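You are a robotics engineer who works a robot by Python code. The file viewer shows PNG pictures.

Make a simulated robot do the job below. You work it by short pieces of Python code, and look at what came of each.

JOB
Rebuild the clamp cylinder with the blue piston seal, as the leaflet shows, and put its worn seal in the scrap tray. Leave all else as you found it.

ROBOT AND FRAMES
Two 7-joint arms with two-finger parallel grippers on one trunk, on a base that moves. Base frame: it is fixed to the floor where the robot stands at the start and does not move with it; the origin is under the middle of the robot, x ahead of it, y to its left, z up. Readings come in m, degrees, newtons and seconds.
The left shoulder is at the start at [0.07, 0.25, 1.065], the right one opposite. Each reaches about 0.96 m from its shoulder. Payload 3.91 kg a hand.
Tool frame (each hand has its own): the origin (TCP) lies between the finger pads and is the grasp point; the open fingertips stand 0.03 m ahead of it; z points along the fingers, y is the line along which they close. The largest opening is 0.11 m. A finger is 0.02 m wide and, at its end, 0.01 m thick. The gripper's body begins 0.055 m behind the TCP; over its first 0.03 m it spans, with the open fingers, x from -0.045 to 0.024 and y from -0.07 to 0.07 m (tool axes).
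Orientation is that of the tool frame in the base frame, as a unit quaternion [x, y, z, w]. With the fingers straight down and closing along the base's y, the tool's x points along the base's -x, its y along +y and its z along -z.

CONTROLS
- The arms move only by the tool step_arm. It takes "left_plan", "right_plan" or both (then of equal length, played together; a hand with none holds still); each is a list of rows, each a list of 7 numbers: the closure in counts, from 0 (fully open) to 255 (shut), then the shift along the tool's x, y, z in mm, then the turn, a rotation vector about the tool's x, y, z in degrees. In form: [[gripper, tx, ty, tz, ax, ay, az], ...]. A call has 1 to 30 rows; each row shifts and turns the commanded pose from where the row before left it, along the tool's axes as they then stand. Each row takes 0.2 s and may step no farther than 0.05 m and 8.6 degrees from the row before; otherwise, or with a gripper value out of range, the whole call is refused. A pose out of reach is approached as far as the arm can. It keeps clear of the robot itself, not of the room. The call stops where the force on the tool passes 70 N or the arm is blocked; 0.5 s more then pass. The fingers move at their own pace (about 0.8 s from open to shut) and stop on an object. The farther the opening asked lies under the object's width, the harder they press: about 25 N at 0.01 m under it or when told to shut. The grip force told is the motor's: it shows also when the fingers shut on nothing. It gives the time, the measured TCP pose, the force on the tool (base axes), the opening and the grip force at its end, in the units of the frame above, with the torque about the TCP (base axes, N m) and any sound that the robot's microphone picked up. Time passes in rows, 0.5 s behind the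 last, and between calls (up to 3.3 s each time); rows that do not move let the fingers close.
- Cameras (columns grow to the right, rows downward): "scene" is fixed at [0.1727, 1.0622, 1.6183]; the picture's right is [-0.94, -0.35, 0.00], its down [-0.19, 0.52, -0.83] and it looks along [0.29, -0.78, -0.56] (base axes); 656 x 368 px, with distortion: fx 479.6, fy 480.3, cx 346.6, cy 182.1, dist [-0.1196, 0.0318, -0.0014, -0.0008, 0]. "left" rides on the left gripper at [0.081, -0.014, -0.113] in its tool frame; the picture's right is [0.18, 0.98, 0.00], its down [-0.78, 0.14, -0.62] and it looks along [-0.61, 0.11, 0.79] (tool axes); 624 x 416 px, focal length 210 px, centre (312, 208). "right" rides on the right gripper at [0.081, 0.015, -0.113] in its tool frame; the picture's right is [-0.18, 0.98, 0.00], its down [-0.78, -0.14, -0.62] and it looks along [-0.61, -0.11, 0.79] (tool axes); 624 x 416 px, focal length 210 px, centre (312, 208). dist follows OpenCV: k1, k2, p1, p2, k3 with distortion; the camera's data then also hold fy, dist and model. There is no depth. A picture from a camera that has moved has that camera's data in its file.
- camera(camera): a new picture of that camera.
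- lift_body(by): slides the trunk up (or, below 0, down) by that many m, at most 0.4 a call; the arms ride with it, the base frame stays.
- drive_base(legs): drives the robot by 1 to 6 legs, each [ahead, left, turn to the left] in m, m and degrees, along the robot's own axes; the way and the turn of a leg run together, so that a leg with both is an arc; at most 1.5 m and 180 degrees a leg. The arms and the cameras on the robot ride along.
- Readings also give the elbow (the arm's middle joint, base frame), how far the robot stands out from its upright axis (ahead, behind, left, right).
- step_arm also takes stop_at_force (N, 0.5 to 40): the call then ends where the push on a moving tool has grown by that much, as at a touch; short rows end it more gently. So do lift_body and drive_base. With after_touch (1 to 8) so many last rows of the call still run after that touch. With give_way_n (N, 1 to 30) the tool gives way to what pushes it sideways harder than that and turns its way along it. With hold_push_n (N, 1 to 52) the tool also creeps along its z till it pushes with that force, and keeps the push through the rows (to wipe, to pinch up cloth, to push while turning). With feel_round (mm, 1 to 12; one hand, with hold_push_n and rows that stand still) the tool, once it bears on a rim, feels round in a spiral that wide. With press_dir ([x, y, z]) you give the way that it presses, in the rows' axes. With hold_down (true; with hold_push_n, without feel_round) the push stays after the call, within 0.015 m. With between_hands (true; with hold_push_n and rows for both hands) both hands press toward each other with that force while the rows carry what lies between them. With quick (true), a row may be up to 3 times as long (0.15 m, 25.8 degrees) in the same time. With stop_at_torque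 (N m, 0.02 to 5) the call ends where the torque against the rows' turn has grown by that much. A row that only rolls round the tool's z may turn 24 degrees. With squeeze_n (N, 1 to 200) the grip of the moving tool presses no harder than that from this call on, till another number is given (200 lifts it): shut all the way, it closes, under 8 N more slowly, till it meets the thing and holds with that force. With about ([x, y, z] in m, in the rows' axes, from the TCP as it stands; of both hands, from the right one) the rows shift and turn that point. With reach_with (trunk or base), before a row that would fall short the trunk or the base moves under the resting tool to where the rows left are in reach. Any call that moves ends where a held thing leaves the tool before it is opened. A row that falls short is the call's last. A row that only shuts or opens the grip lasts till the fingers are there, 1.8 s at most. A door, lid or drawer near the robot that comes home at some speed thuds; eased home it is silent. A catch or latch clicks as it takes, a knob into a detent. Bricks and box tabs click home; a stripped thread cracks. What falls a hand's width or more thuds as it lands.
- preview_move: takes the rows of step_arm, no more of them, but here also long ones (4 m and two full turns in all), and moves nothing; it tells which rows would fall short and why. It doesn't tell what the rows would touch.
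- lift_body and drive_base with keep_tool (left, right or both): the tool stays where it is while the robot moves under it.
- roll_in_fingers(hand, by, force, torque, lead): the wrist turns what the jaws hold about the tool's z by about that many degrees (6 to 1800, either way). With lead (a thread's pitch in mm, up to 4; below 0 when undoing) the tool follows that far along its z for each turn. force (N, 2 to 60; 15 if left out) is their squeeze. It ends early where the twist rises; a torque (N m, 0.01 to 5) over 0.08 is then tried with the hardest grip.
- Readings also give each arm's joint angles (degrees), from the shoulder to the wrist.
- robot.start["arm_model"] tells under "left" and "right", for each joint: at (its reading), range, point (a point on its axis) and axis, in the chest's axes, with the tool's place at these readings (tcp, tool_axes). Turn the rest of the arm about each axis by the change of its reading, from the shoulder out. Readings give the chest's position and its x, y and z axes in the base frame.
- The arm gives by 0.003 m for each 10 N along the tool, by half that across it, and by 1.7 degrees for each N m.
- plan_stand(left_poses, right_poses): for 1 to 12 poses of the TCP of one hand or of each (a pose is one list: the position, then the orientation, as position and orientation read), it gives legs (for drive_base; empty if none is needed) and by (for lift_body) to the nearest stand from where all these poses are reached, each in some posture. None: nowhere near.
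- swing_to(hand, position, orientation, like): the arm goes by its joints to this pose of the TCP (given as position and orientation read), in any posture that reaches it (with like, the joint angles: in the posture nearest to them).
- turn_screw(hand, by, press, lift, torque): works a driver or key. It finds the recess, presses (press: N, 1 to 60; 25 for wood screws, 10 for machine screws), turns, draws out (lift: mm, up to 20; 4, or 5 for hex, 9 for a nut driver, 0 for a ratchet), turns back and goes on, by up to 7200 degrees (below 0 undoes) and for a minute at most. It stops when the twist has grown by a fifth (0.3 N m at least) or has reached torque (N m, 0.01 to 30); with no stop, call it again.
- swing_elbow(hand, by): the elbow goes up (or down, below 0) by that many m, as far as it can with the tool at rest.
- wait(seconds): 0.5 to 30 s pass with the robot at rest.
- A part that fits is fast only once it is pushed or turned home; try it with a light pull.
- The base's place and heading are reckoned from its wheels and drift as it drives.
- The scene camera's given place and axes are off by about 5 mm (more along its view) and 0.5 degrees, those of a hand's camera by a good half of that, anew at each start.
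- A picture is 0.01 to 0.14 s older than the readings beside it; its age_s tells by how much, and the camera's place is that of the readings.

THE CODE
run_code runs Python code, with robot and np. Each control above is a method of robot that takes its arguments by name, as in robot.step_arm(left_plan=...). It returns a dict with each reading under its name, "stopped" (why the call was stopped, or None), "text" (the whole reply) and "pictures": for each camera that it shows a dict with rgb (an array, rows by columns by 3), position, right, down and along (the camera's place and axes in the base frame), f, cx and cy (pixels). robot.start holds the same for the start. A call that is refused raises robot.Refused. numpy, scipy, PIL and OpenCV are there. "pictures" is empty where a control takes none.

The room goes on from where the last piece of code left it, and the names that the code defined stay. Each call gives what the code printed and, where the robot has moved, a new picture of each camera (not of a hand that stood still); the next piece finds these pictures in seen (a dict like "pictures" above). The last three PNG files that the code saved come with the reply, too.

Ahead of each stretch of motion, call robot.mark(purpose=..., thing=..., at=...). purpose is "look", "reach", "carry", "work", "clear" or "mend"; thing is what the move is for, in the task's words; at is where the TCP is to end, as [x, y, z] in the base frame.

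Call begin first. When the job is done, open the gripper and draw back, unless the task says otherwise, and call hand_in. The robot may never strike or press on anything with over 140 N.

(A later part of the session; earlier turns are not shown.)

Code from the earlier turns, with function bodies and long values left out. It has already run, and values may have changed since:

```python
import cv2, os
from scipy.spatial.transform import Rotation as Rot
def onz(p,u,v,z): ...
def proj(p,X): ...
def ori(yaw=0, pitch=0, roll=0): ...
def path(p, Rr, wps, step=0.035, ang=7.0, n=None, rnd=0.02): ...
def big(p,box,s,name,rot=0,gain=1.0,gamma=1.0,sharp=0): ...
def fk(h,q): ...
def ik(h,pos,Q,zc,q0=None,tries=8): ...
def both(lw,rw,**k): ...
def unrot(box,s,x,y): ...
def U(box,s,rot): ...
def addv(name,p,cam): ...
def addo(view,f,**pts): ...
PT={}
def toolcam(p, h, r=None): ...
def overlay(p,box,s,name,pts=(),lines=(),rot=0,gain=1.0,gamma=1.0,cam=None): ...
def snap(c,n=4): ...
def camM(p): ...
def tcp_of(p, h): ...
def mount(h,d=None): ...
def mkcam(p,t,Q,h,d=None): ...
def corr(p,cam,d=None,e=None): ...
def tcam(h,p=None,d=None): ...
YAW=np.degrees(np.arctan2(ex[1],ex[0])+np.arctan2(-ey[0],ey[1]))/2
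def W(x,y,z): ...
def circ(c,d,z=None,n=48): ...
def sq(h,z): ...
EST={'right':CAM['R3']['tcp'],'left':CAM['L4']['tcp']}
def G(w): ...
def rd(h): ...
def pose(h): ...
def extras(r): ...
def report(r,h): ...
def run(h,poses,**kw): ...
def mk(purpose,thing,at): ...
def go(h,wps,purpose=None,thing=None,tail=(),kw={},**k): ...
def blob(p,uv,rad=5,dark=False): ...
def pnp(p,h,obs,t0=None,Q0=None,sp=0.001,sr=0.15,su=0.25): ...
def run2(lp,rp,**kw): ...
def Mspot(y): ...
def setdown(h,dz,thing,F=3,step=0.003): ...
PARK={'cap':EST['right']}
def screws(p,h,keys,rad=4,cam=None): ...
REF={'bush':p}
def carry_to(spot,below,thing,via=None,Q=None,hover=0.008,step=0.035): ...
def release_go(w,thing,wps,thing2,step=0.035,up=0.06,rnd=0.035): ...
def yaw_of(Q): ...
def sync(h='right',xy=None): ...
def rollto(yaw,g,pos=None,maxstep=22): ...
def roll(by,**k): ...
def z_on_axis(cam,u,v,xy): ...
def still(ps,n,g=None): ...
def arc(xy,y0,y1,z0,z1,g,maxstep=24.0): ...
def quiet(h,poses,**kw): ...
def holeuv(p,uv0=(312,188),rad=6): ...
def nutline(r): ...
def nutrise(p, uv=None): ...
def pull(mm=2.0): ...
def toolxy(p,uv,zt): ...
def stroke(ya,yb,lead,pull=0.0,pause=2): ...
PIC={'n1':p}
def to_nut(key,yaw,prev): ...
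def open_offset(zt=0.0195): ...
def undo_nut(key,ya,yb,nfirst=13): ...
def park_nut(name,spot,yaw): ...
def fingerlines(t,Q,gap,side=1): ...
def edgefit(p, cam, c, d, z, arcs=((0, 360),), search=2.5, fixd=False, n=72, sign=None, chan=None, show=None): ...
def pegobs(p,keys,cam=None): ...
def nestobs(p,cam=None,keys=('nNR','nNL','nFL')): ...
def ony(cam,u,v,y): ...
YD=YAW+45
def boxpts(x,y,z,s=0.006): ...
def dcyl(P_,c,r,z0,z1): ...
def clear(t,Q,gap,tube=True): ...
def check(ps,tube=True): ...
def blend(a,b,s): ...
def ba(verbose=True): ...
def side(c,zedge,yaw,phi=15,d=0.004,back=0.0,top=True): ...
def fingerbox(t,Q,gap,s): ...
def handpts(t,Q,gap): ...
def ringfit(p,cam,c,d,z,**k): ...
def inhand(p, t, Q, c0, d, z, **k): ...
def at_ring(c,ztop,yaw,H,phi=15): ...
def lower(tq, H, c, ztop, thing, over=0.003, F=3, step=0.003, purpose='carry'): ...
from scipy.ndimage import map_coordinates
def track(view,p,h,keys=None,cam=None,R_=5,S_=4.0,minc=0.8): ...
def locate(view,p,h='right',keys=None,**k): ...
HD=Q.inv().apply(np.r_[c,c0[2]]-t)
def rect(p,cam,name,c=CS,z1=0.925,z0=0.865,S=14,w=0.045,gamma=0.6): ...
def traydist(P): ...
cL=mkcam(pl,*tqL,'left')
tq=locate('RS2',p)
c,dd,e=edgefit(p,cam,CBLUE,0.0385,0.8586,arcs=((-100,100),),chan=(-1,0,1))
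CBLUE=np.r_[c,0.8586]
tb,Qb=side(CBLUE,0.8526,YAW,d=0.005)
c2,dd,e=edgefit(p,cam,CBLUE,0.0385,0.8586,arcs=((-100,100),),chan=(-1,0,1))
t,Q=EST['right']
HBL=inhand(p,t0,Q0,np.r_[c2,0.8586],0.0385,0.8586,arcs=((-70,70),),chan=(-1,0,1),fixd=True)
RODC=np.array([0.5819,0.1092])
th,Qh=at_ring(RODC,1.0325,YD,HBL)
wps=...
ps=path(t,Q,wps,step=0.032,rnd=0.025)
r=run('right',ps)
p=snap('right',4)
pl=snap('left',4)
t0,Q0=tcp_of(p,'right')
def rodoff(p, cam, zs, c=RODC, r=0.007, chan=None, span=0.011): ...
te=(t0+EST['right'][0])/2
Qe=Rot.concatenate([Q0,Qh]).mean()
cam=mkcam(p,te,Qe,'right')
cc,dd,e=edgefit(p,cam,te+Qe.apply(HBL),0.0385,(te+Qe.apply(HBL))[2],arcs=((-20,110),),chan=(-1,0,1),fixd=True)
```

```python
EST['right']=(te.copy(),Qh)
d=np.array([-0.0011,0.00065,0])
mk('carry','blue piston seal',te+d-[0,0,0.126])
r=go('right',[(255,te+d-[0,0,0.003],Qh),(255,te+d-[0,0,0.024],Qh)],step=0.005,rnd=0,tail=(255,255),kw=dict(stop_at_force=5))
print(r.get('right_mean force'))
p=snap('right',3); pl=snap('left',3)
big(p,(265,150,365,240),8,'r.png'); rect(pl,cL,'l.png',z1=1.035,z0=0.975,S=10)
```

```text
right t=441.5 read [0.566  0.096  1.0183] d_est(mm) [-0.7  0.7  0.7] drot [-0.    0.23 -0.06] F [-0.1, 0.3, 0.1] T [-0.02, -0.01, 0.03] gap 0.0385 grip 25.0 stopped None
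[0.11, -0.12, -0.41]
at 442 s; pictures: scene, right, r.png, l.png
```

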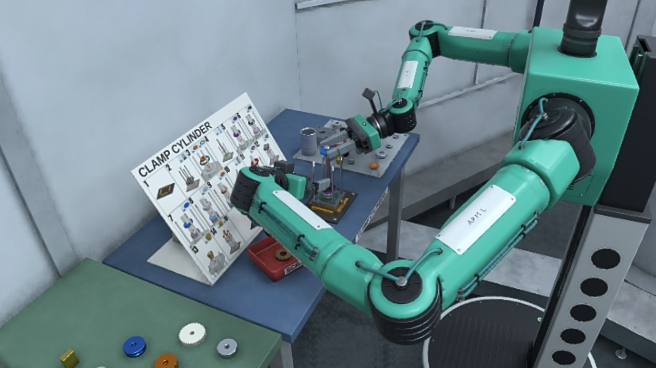

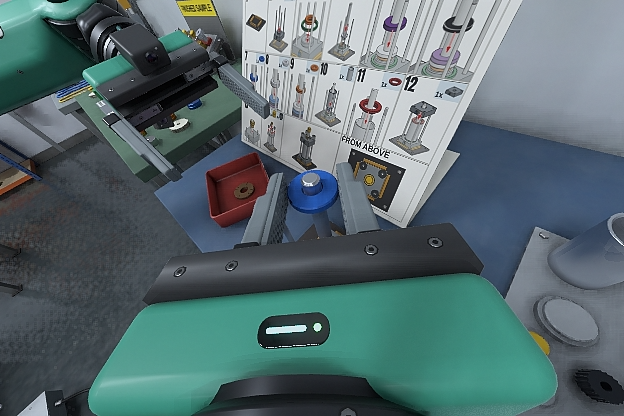

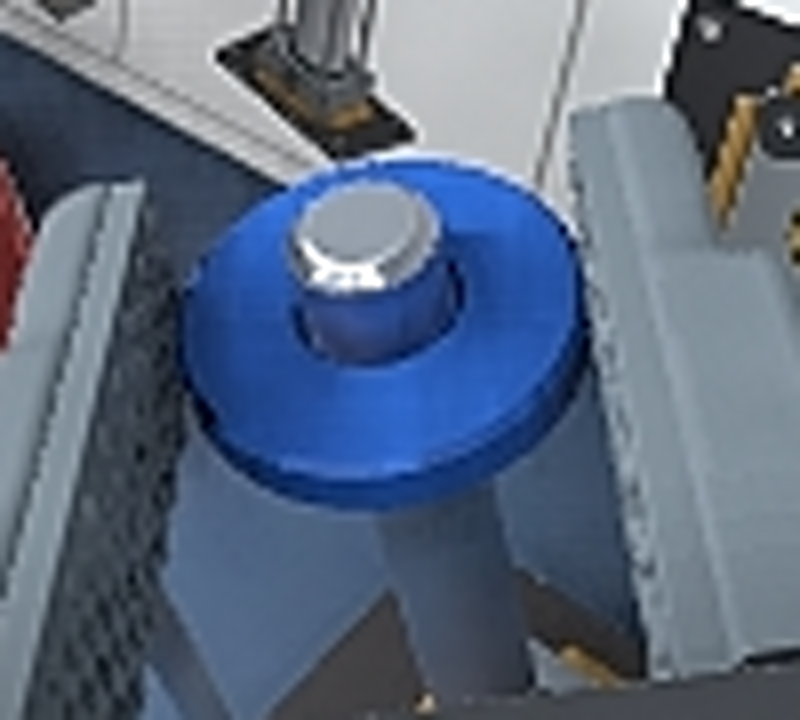

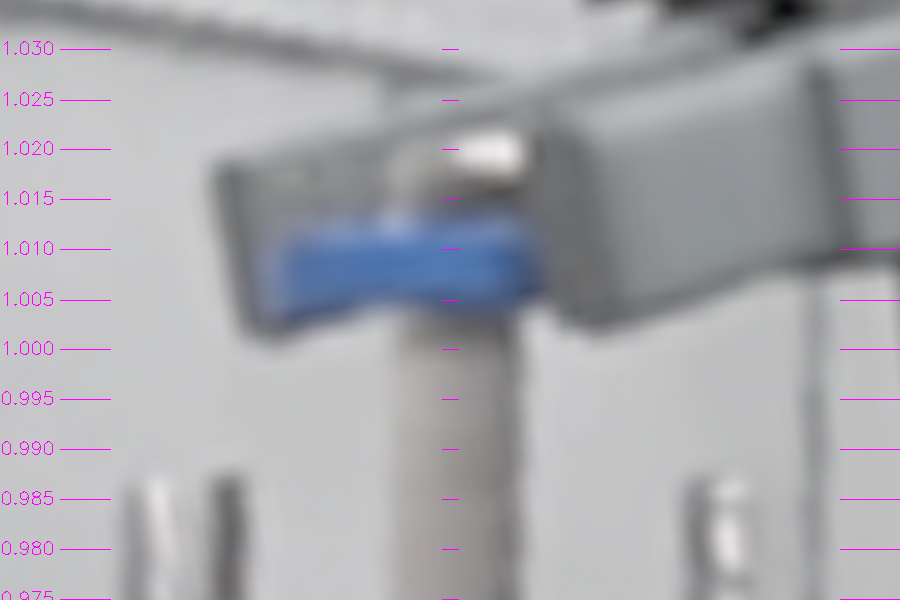

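```python
t,Q=EST['right']
r=go('right',[(255,t-[0,0,0.092],Q)],step=0.014)
assert not r['stopped'] and np.linalg.norm(r['right_ft_force'])<4
r=setdown('right',0.0135,'blue piston seal',F=5,step=0.004)
p=snap('right',3); pl=snap('left',4)
tq=locate('RS3',p); print('ring top',tq[0]+tq[1].apply(HBL))
big(p,(265,150,365,240),8,'r.png'); rect(pl,cL,'l.png',z1=0.935,z0=0.865,S=12)
```

```text
right t=443.5 read [0.566  0.0956 0.925 ] d_est(mm) [-0.7  0.3 -0.6] drot [0.01 0.24 0.09] F [1.0, 0.1, 0.1] T [-0.02, 0.01, -0.01] gap 0.0385 grip 25.3 stopped None
right t=444.7 read [0.5651 0.0961 0.913 ] d_est(mm) [-1.6  0.8  0.9] drot [0.07 0.09 0.1 ] F [1.3, 0.7, 3.1] T [0.02, -0.11, 0.02] gap 0.0385 grip 25.3 stopped None
tracked ['tNL', 'cFL']
pnp d(mm) [-0.22  0.54  1.1 ] drot [ 0.11  0.15 -0.05] sd [0.23 0.54 0.17] res [-0.  -0.1 -0.   0.1]
  true-est mm [-0.2  0.4  1.9] rot [ 0.15  0.17 -0.02]
ring top [0.5814 0.11   0.9045]
at 445 s; pictures: scene, right, r.png, l.png
```

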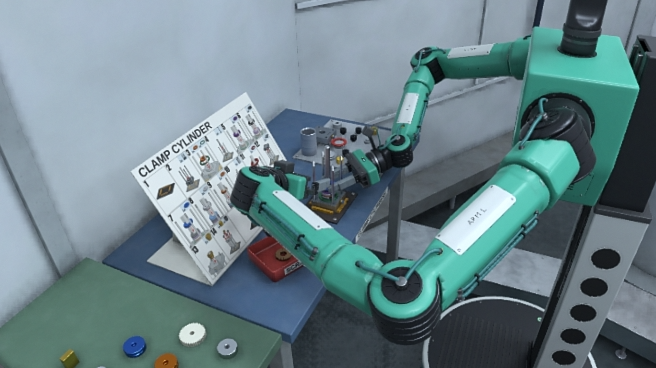

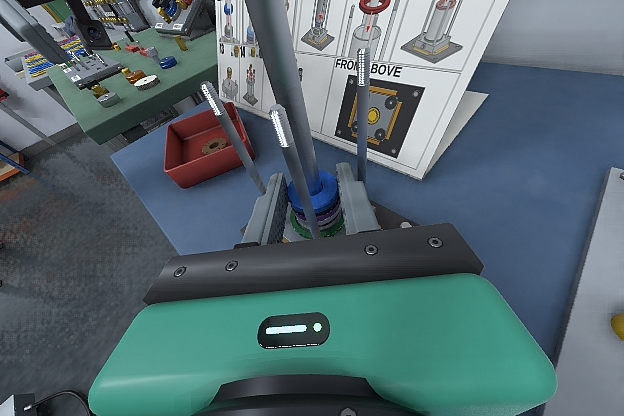

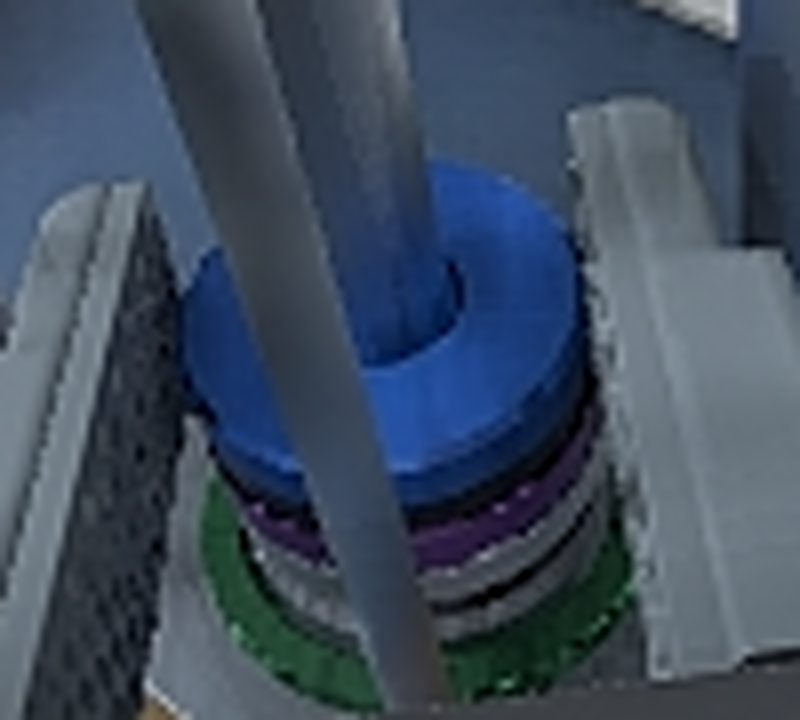

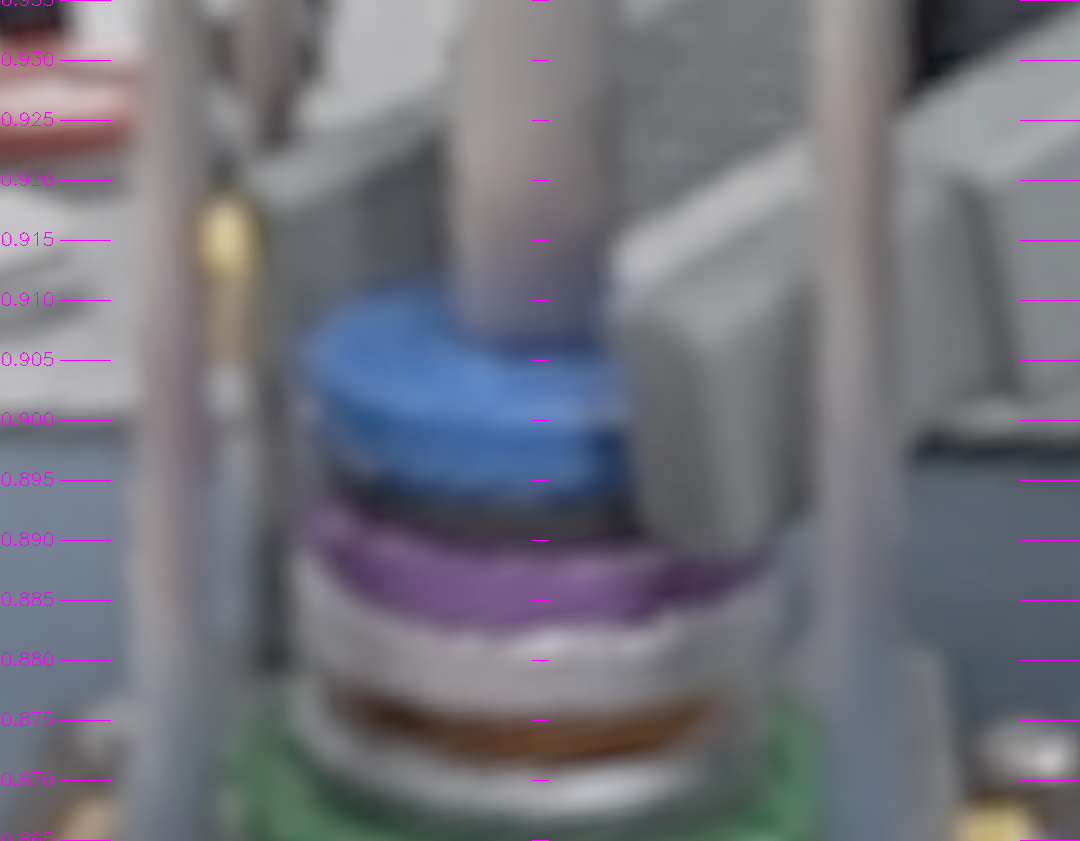

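```python
t,Q=EST['right']; t=np.array([0.5663,0.0955,0.9135]); EST['right']=(np.array([0.5663,0.0955,0.9123]),Q)
fD=np.array([np.cos(np.radians(YD)),np.sin(np.radians(YD)),0])
tp,Qp=PARK['disc']
wps=[(G(0.044),t-0.07*fD+[0,0,0.012],Q),(G(0.05),np.array([0.495,-0.06,0.925]),ori(YAW+15,75,180)),(G(0.05),tp+[0,0.004,0.04],Qp),(G(0.05),tp+[0,0,0.016],Qp)]
ps=path(t,Q,wps,step=0.028,rnd=0.015); ps=[(G(0.044) if i<4 else g,a,b) for i,(g,a,b) in enumerate(ps)]
check(ps,False); print([a.round(4) for g,a,b in ps[:5]])
mk('clear','blue piston seal',t-0.07*fD); run('right',[(G(0.044),t,Q)])
mk('reach','grey piston disc',tp); r=run('right',ps)
p=snap('right',3); tq=locate('RS2',p); cam=mkcam(p,*tq,'right')
c,dd,e=edgefit(p,cam,PT['A2'],0.0378,0.8606,arcs=((-100,100),)); print(c,dd,e)
overlay(p,(265,160,365,240),9,'r.png',lines=[circ(c,dd,0.8606)],cam=cam)
pl=snap('left',4); rect(pl,cL,'l.png',z1=0.935,z0=0.865,S=12); PL_blue=pl
```

```text
{'f_rod': (15, 0), 'f_tie': (5, 0), 'f_base': (31, 0), 'f_table': (31, 12), 'b_table': (28, 12)}
[array([0.5556, 0.0859, 0.916 ]), array([0.5362, 0.0685, 0.9204]), array([0.5183, 0.0507, 0.9245]), array([0.5105, 0.0279, 0.9254]), array([0.5063, 0.0039, 0.9253])]
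right t=445.6 read [0.565  0.0962 0.9143] d_est(mm) [-1.3  0.7  0.8] drot [ 0.09 -0.01 -0.08] F [-0.2, -0.4, -0.4] T [-0.02, 0.01, -0.01] gap 0.0444 grip 0.0 stopped None
right t=448.6 read [ 0.4958 -0.1651  0.8879] d_est(mm) [-1.   0.5  0.8] drot [-0.02 -0.05  0.46] F [0.3, 0.4, -0.3] T [0.0, -0.02, 0.0] gap 0.0502 grip 0.0 stopped None
tracked ['B1', 'B2', 'B3', 'nFR', 'nNR']
pnp d(mm) [-0.95  0.21 -0.5 ] drot [ 0.06  0.01 -0.2 ] sd [0.43 0.35 0.34] res [-0.7  0.5  0.2  0.2  0.3 -0.1 -0.4  0.2  0.2 -1.9]
  true-est mm [-1.1 -0.4  0.1] rot [ 0.05  0.03 -0.04]
[ 0.5176 -0.1664] 0.03526959895229783 0.12103556712180072
at 449 s; pictures: scene, right, r.png, l.png
```

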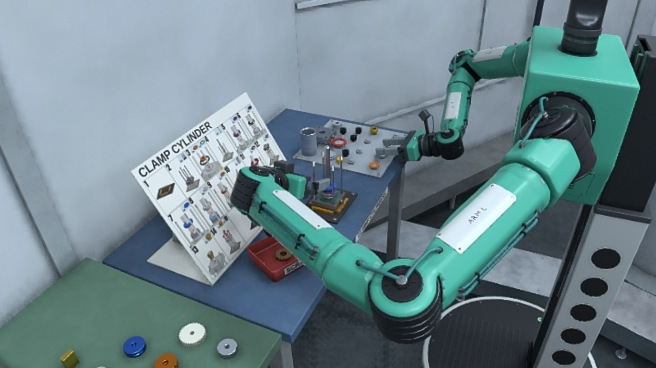

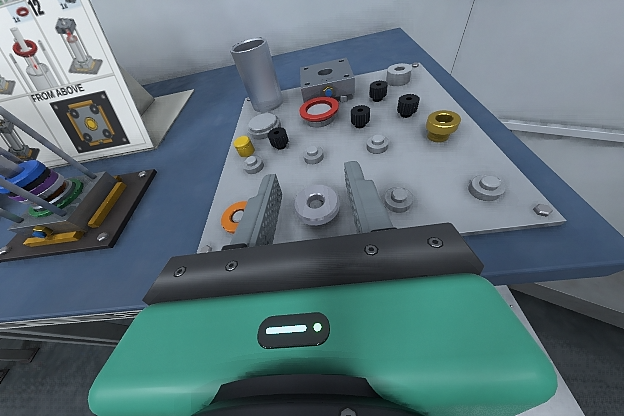

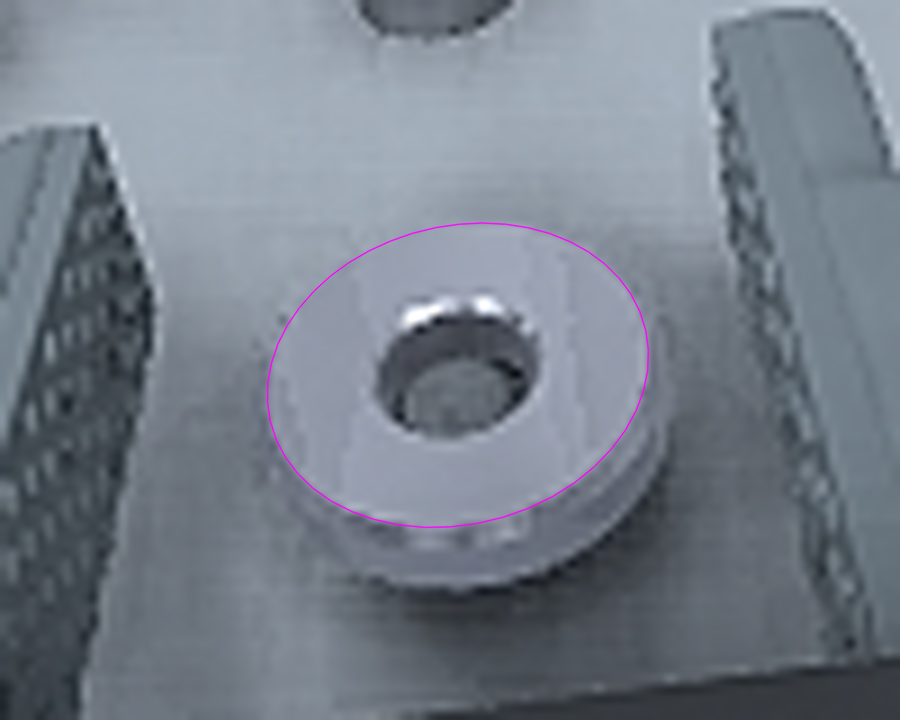

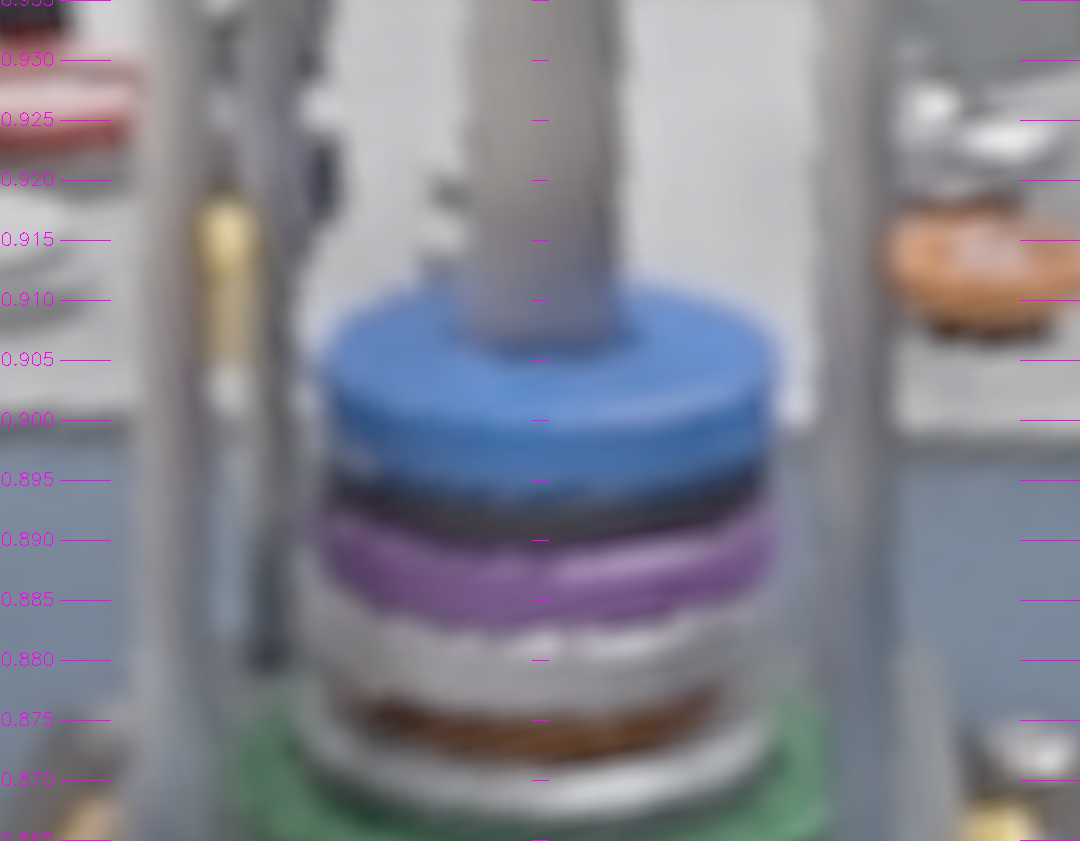

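```python
EST['right']=(tq[0].copy(),Qp)
tgd=at_ring((0.5171,-0.1664),0.8608,YAW,HD)[0]+[0.0004,0,0.0003]; print(tgd)
r=go('right',[(G(0.048),tgd,Qp)],'reach','grey piston disc',step=0.009,tail=(255,255))
assert 0.035<r['right_finger_gap']<0.039
p=snap('right',3); tq=locate('RS2',p)
def shift(pa,pb,box,S=3.0):
    # pixel shift of pb against pa within box
    A=pa['rgb'].astype(float).mean(2); B=pb['rgb'].astype(float).mean(2); yy,xx=np.mgrid[box[1]:box[3],box[0]:box[2]]
    T=A[yy,xx]; T=(T-T.mean())/T.std(); best=np.zeros(2)
    def nc(c):
        X=map_coordinates(B,[yy+c[1],xx+c[0]],order=1); return (((X-X.mean())/X.std())*T).mean()
    for S_,st in ((S,0.5),(0.5,0.1)):
        cs=[best+[a,b] for a in np.arange(-S_,S_+.01,st) for b in np.arange(-S_,S_+.01,st)]; sc=[nc(c) for c in cs]; best=cs[int(np.argmax(sc))]
    return best.round(2),round(max(sc),3)
print(shift(PIC['disc_hover'],p,(295,176,332,214)))
REF['disc2']=p
big(p,(265,150,365,240),8,'r.png'); big(PIC['disc'],(265,150,365,240),8,'r2.png')
```

```text
[ 0.4978 -0.1658  0.8716]
right t=450.8 read [ 0.4987 -0.1656  0.8703] d_est(mm) [ 0.9  0.2 -1.3] drot [-0.29  0.12  0.25] F [-0.6, 0.4, 0.7] T [0.0, 0.0, 0.02] gap 0.0365 grip 25.0 stopped None
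tracked ['B1', 'B2', 'B3', 'nFR', 'nNR']
pnp d(mm) [-0.36  0.14 -1.09] drot [-0.01 -0.   -0.11] sd [0.38 0.3  0.31] res [-0.5  0.3  0.2  0.3  0.2 -0.2 -0.7  0.4  0.3 -2.4]
  true-est mm [ 0.3  0.  -1.1] rot [-0.14  0.08  0.02]
(array([0.2, 1.7]), np.float64(0.858))
at 451 s; pictures: scene, right, r.png, r2.png
```

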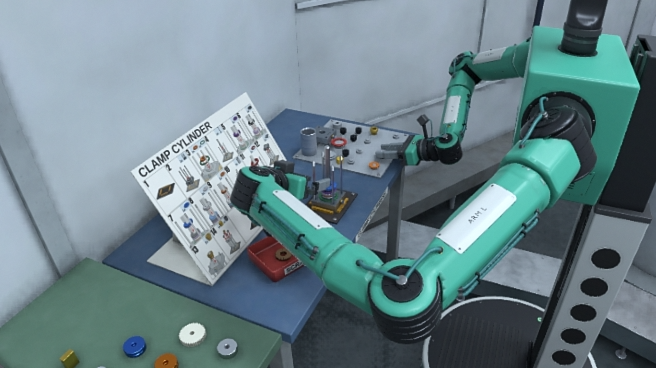

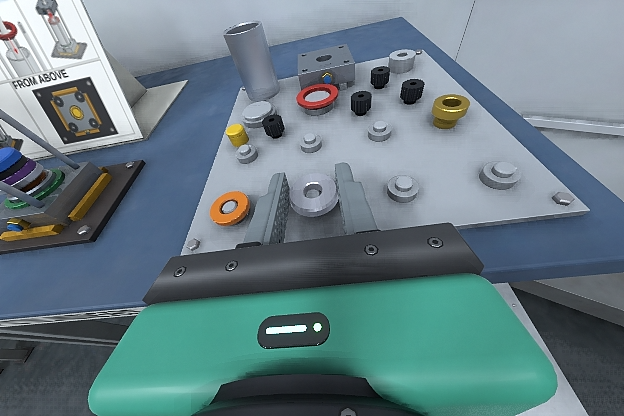

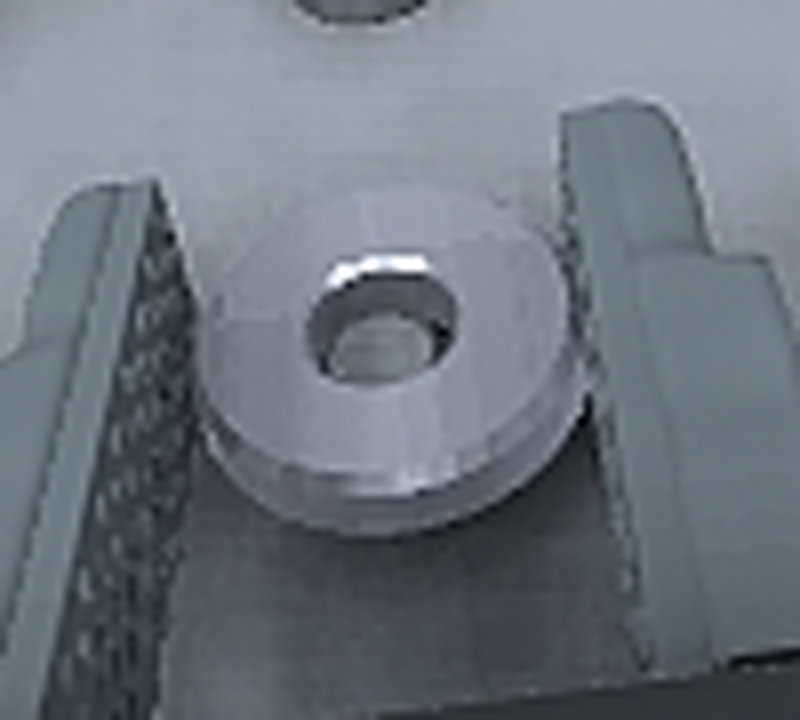

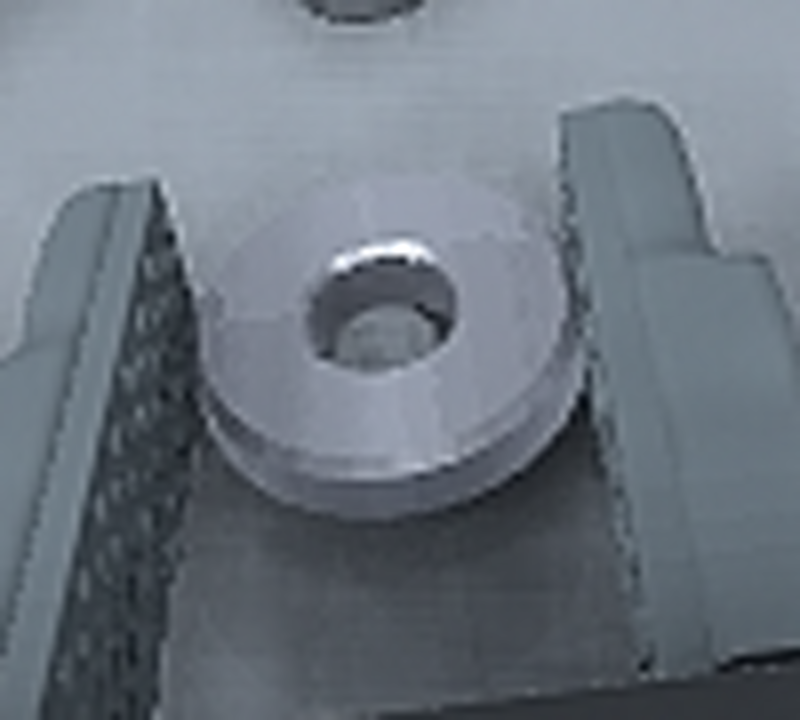

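```python
cam=mkcam(p,*tq,'right'); u0=proj(tcam('right'),HD)[0]+[0.2,1.7]
HD2=tq[1].inv().apply(onz(cam,*u0,0.8606)-tq[0]); print(HD2)
t,Q=tq[0].copy(),Qp; EST['right']=(t,Q)
RODC=np.array([0.5812,0.1097])   # where the blue seal went on freely, by the commanded pose
th,Qh=at_ring(RODC,1.034,YD,HD2); print(th)
wps=[(255,t+[0,0,0.05],Q),(255,np.array([0.503,-0.07,1.01]),ori(YAW+18,75,180)),(255,np.array([0.535,0.04,1.072]),ori(YD-6,75,180)),(255,th+[0,0,0.022],Qh),(255,th,Qh)]
ps=path(t,Q,wps,step=0.032,rnd=0.025); check(ps[3:]); print(len(ps),[ (a+b.apply(HD2)).round(4) for g,a,b in ps[-5:]])
mk('carry','grey piston disc',at_ring(RODC,0.914,YD,HD2)[0]); r=run('right',ps)
p=snap('right',4); pl=snap('left',4)
t0,Q0=tcp_of(p,'right'); print(t0,(Q0*Qh.inv()).as_rotvec(degrees=True))
te=(t0+EST['right'][0])/2; Qe=Rot.concatenate([Q0,Qh]).mean(); cam=mkcam(p,te,Qe,'right')
print('ring by pose',te+Qe.apply(HD2))
rodoff(p,cam,np.arange(0.975,0.993,0.001),c=RODC,chan=(1,0,-1)); rodoff(pl,cL,np.arange(1.0,1.016,0.001),c=RODC)
rect(p,cam,'r.png',c=RODC,z1=1.055,z0=0.96,S=9,gamma=0.8); rect(pl,cL,'l.png',c=RODC,z1=1.045,z0=0.995)
```

```text
[-0.0051 -0.0003  0.0194]
[0.5685 0.0978 1.0439]
{'f_rod': (16, 10)}
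14 [array([0.5453, 0.0353, 1.0535]), array([0.5558, 0.0625, 1.0601]), array([0.5707, 0.0904, 1.0579]), array([0.5811, 0.1096, 1.0467]), array([0.5812, 0.1097, 1.034 ])]
right t=453.9 read [0.5682 0.0999 1.0458] d_est(mm) [-0.3  2.1  1.9] drot [0.08 0.26 0.  ] F [-0.2, 0.6, -0.6] T [-0.01, 0.03, 0.0] gap 0.0365 grip 25.3 stopped None
[0.57   0.0991 1.0459] [ 0.1193  0.2179 -0.0507]
ring by pose [0.582  0.1104 1.035 ]
  edges mm -6.35 7.45 mid 0.55 lat [ 0.77 -0.64]
  edges mm -6.7 6.5 mid -0.1 lat [-1. -0.]
at 454 s; pictures: scene, right, r.png, l.png
```

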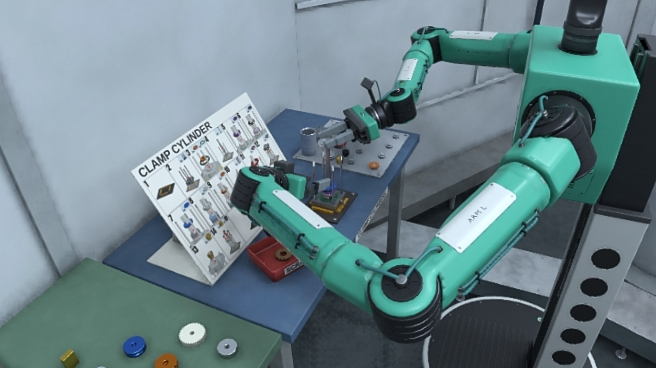

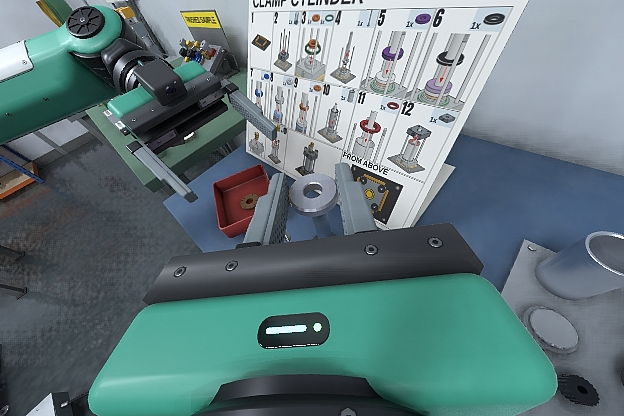

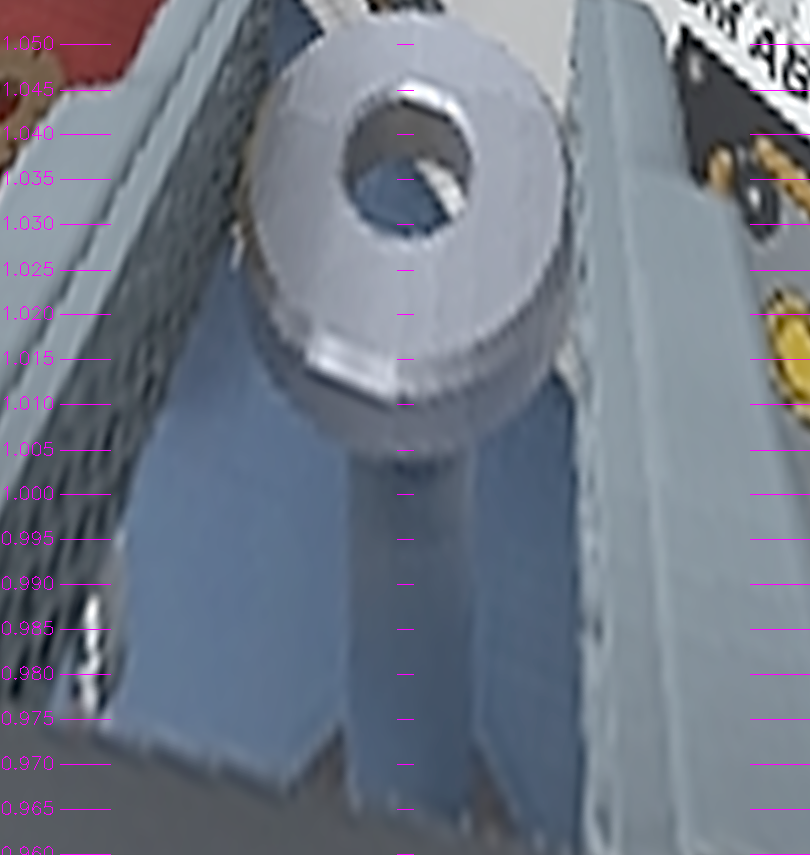

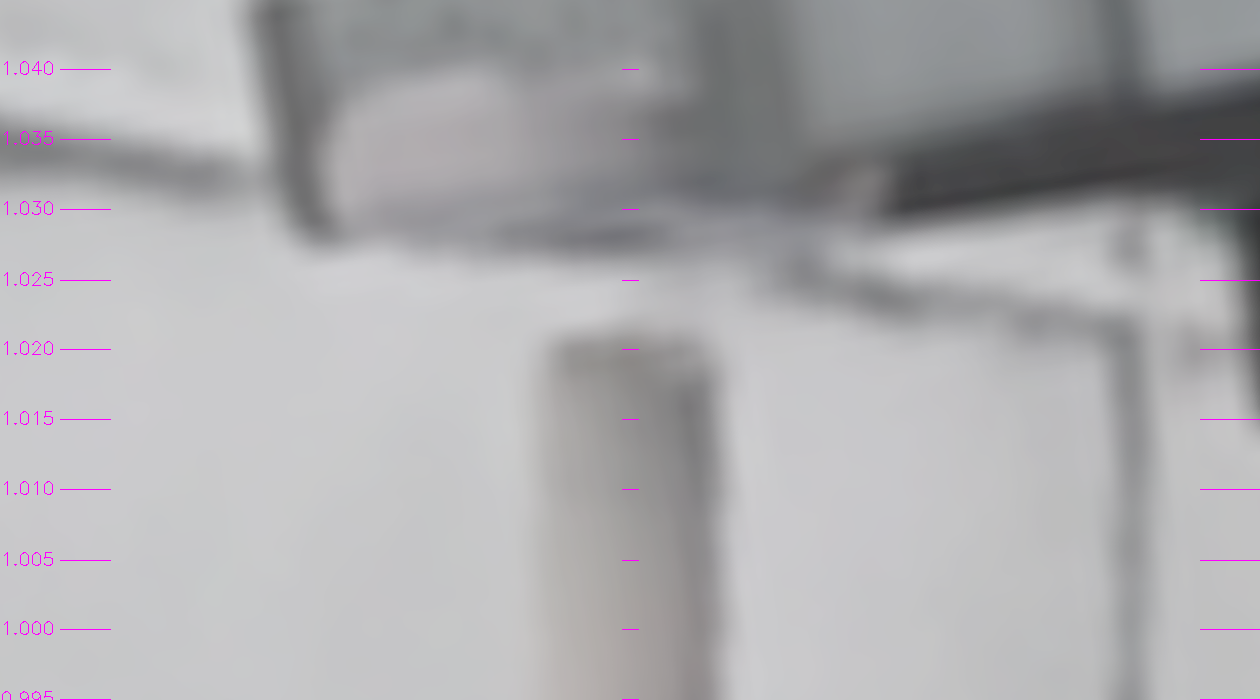

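```python
d=np.array([-0.0013,-0.0019,0])
te=np.array([0.5697,0.0992,1.0456]); EST['right']=(te.copy(),Qh)
r=go('right',[(255,te+d-[0,0,0.004],Qh),(255,te+d-[0,0,0.028],Qh)],step=0.005,rnd=0,tail=(255,255),kw=dict(stop_at_force=5))
print(r.get('right_mean force'))
p=snap('right',3); pl=snap('left',3)
big(p,(265,150,365,240),8,'r.png'); rect(pl,cL,'l.png',c=RODC,z1=1.035,z0=0.975,S=10)
```

```text
right t=456.1 read [0.5668 0.0966 1.0161] d_est(mm) [-1.6 -0.7 -1.5] drot [-0.05  0.29 -0.24] F [0.1, 0.7, -0.1] T [0.01, -0.01, -0.03] gap 0.0365 grip 25.0 stopped None
[0.05, -0.11, -0.32]
at 456 s; pictures: scene, right, r.png, l.png
```

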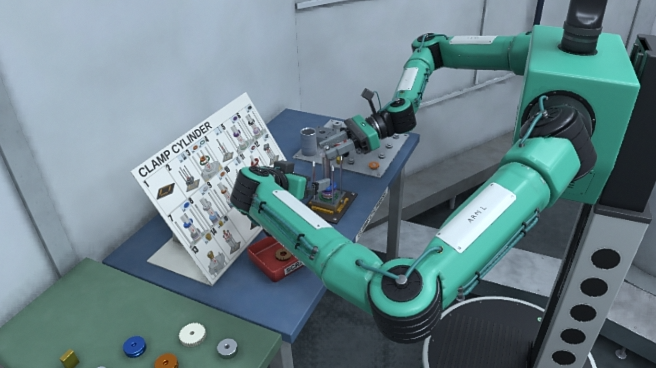

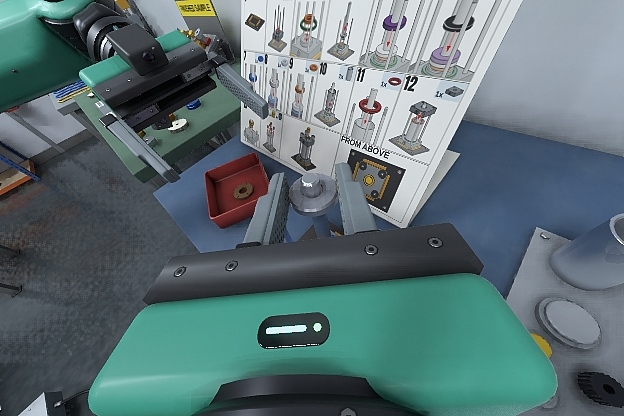

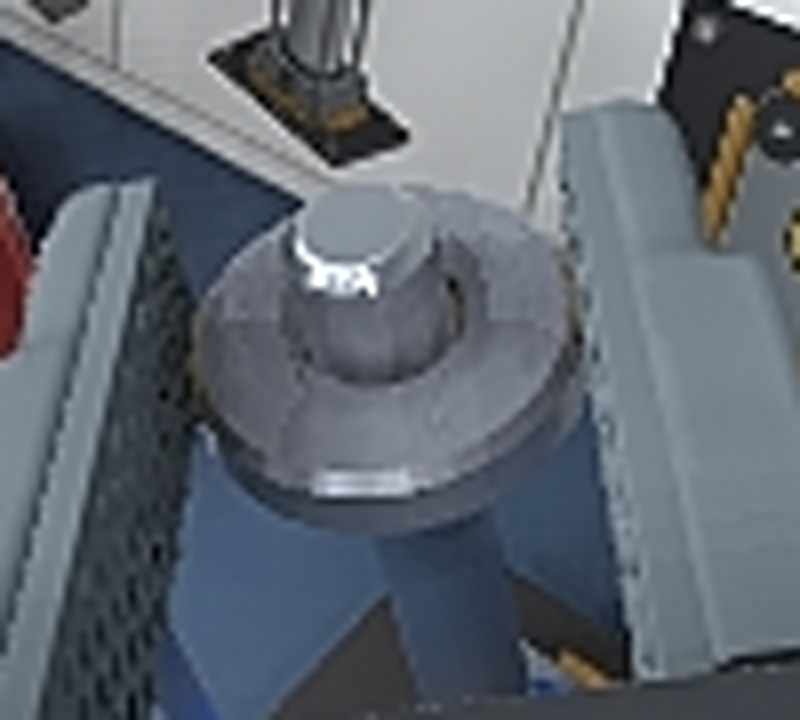

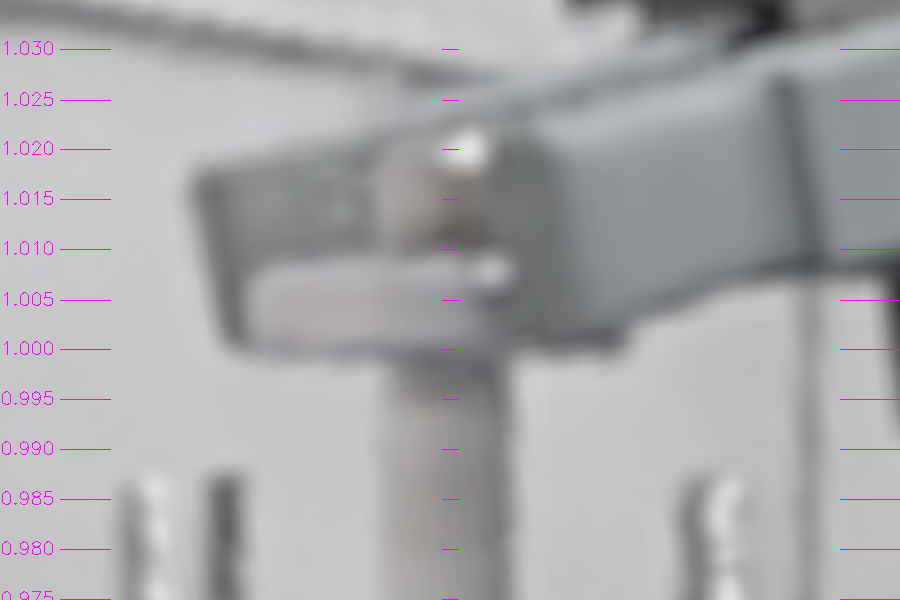

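```python
t,Q=EST['right']
r=go('right',[(255,t-[0,0,0.083],Q)],step=0.014)
assert not r['stopped'] and np.linalg.norm(r['right_ft_force'])<4
r=setdown('right',0.015,'grey piston disc',F=6,step=0.004)
p=snap('right',3); pl=snap('left',4)
tq=locate('RS3',p); print('disc top',tq[0]+tq[1].apply(HD2)); print(shift(REF['disc2'],p,(316,196,334,214)))
big(p,(265,150,365,240),8,'r.png'); rect(pl,cL,'l.png',z1=0.935,z0=0.865,S=12)
```

```text
right t=458.0 read [0.568  0.0974 0.9339] d_est(mm) [-0.4  0.1 -0.7] drot [-0.05  0.29 -0.24] F [-0.4, 0.1, -0.4] T [0.02, 0.02, 0.01] gap 0.0365 grip 24.8 stopped None
right t=459.5 read [0.5676 0.0974 0.9254] d_est(mm) [-0.8  0.1  5.8] drot [-0.06  0.38 -0.07] F [1.1, -0.8, -0.9] T [-0.09, -0.01, -0.04] gap 0.0365 grip 24.7 stopped stopped in row 5 (right hand): the force on the tool changed by as much as was asked; the commanded pose now lies on the row's line, as far along as the tool got
  >> ['heard: snap', "stopped in row 5 (right hand): the force on the tool changed by as much as was asked; the commanded pose now lies on the row's line, as far along as the tool got"]
tracked ['tNR', 'tNL', 'cFL']
pnp d(mm) [-0.98 -0.89  1.16] drot [0.16 0.41 0.24] sd [0.26 0.32 0.22] res [ 0.3 -0.2 -0.4  0.2 -0.   0.1]
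  true-est mm [-0.7 -1.3  1.2] rot [0.11 0.58 0.16]
disc top [0.5803 0.108  0.9166]
(array([-0.2, -0. ]), np.float64(0.897))
at 460 s; pictures: scene, right, r.png, l.png
```

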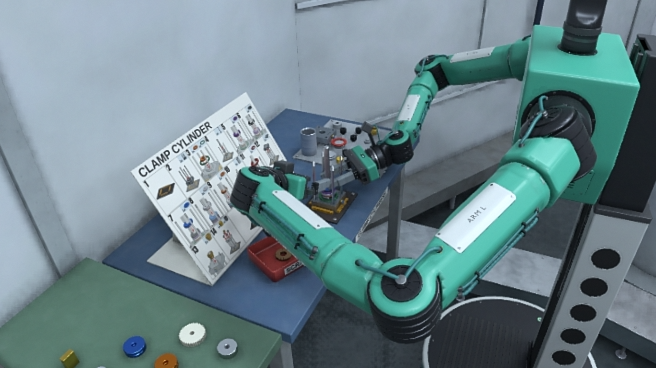

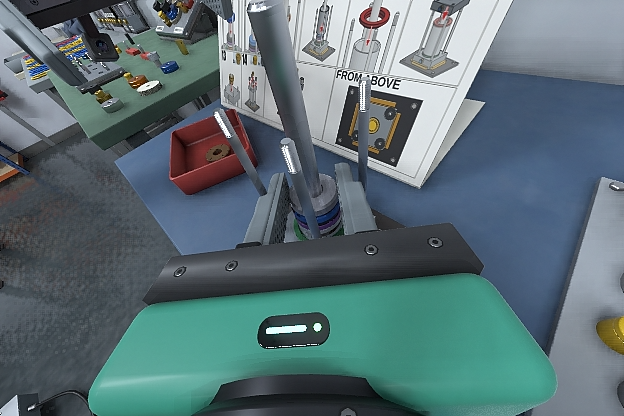

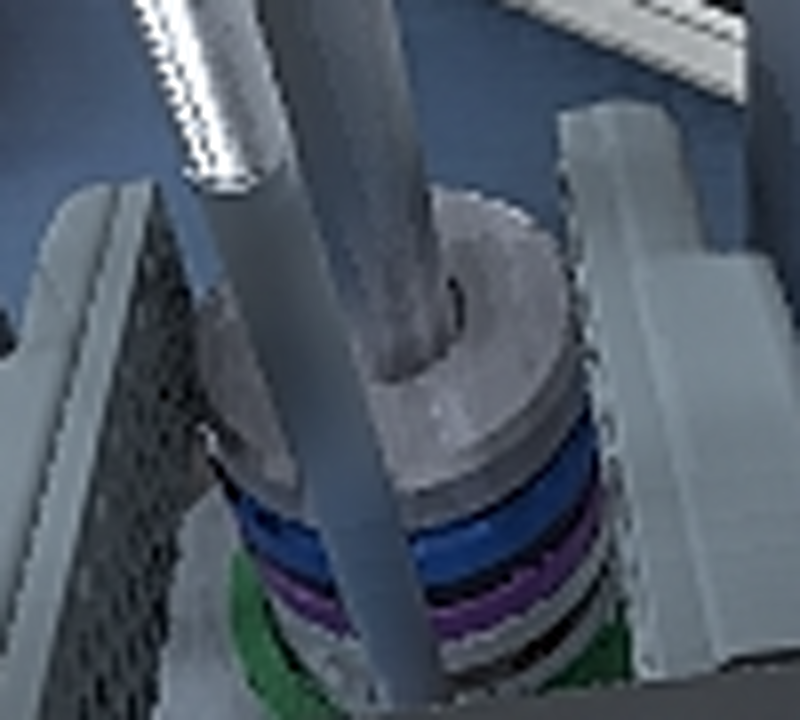

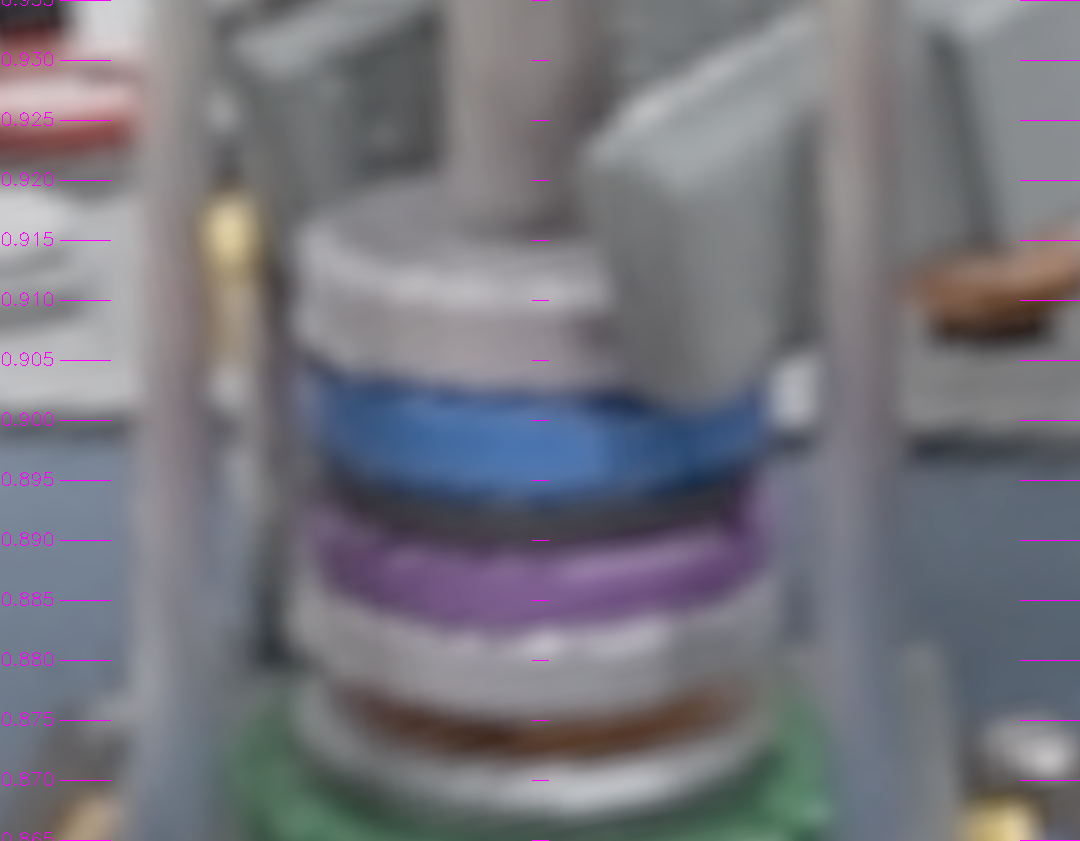

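```python
t,Q=EST['right']; print(t)
mk('work','grey piston disc',t-[0,0,0.002])
r=go('right',[(255,t-[0,0,0.006],Q)],step=0.002,kw=dict(stop_at_force=15))
if r['stopped']: EST['right']=(np.r_[t[:2],rd('right')[0][2]],Q)
p=snap('right',3); pl=snap('left',4)
tq=locate('RS3',p); print('disc top',tq[0]+tq[1].apply(HD2)); print(shift(REF['disc2'],p,(316,196,334,214)))
big(p,(265,150,365,240),8,'r.png'); rect(pl,cL,'l.png',z1=0.935,z0=0.865,S=12); big(REF['disc1'],(265,150,365,240),8,'r2.png')
```

```text
[0.5684 0.0973 0.9254]
right t=460.7 read [0.5672 0.0972 0.9249] d_est(mm) [-1.2 -0.1  5.5] drot [ 0.29 -0.27  0.  ] F [0.0, -1.0, 9.9] T [0.05, -0.14, -0.03] gap 0.0365 grip 24.7 stopped None
tracked ['tNR', 'cFL']
pnp d(mm) [0.43 0.21 1.81] drot [-0.01  0.11 -0.09] sd [0.43 0.42 0.41] res [-0.  -0.1  0.   0.1]
  true-est mm [ 0.5 -0.1  5. ] rot [ 0.13 -0.04 -0.12]
disc top [0.5816 0.1091 0.9145]
(array([-0.4, -0. ]), np.float64(0.894))
at 461 s; pictures: scene, r.png, l.png, r2.png
```

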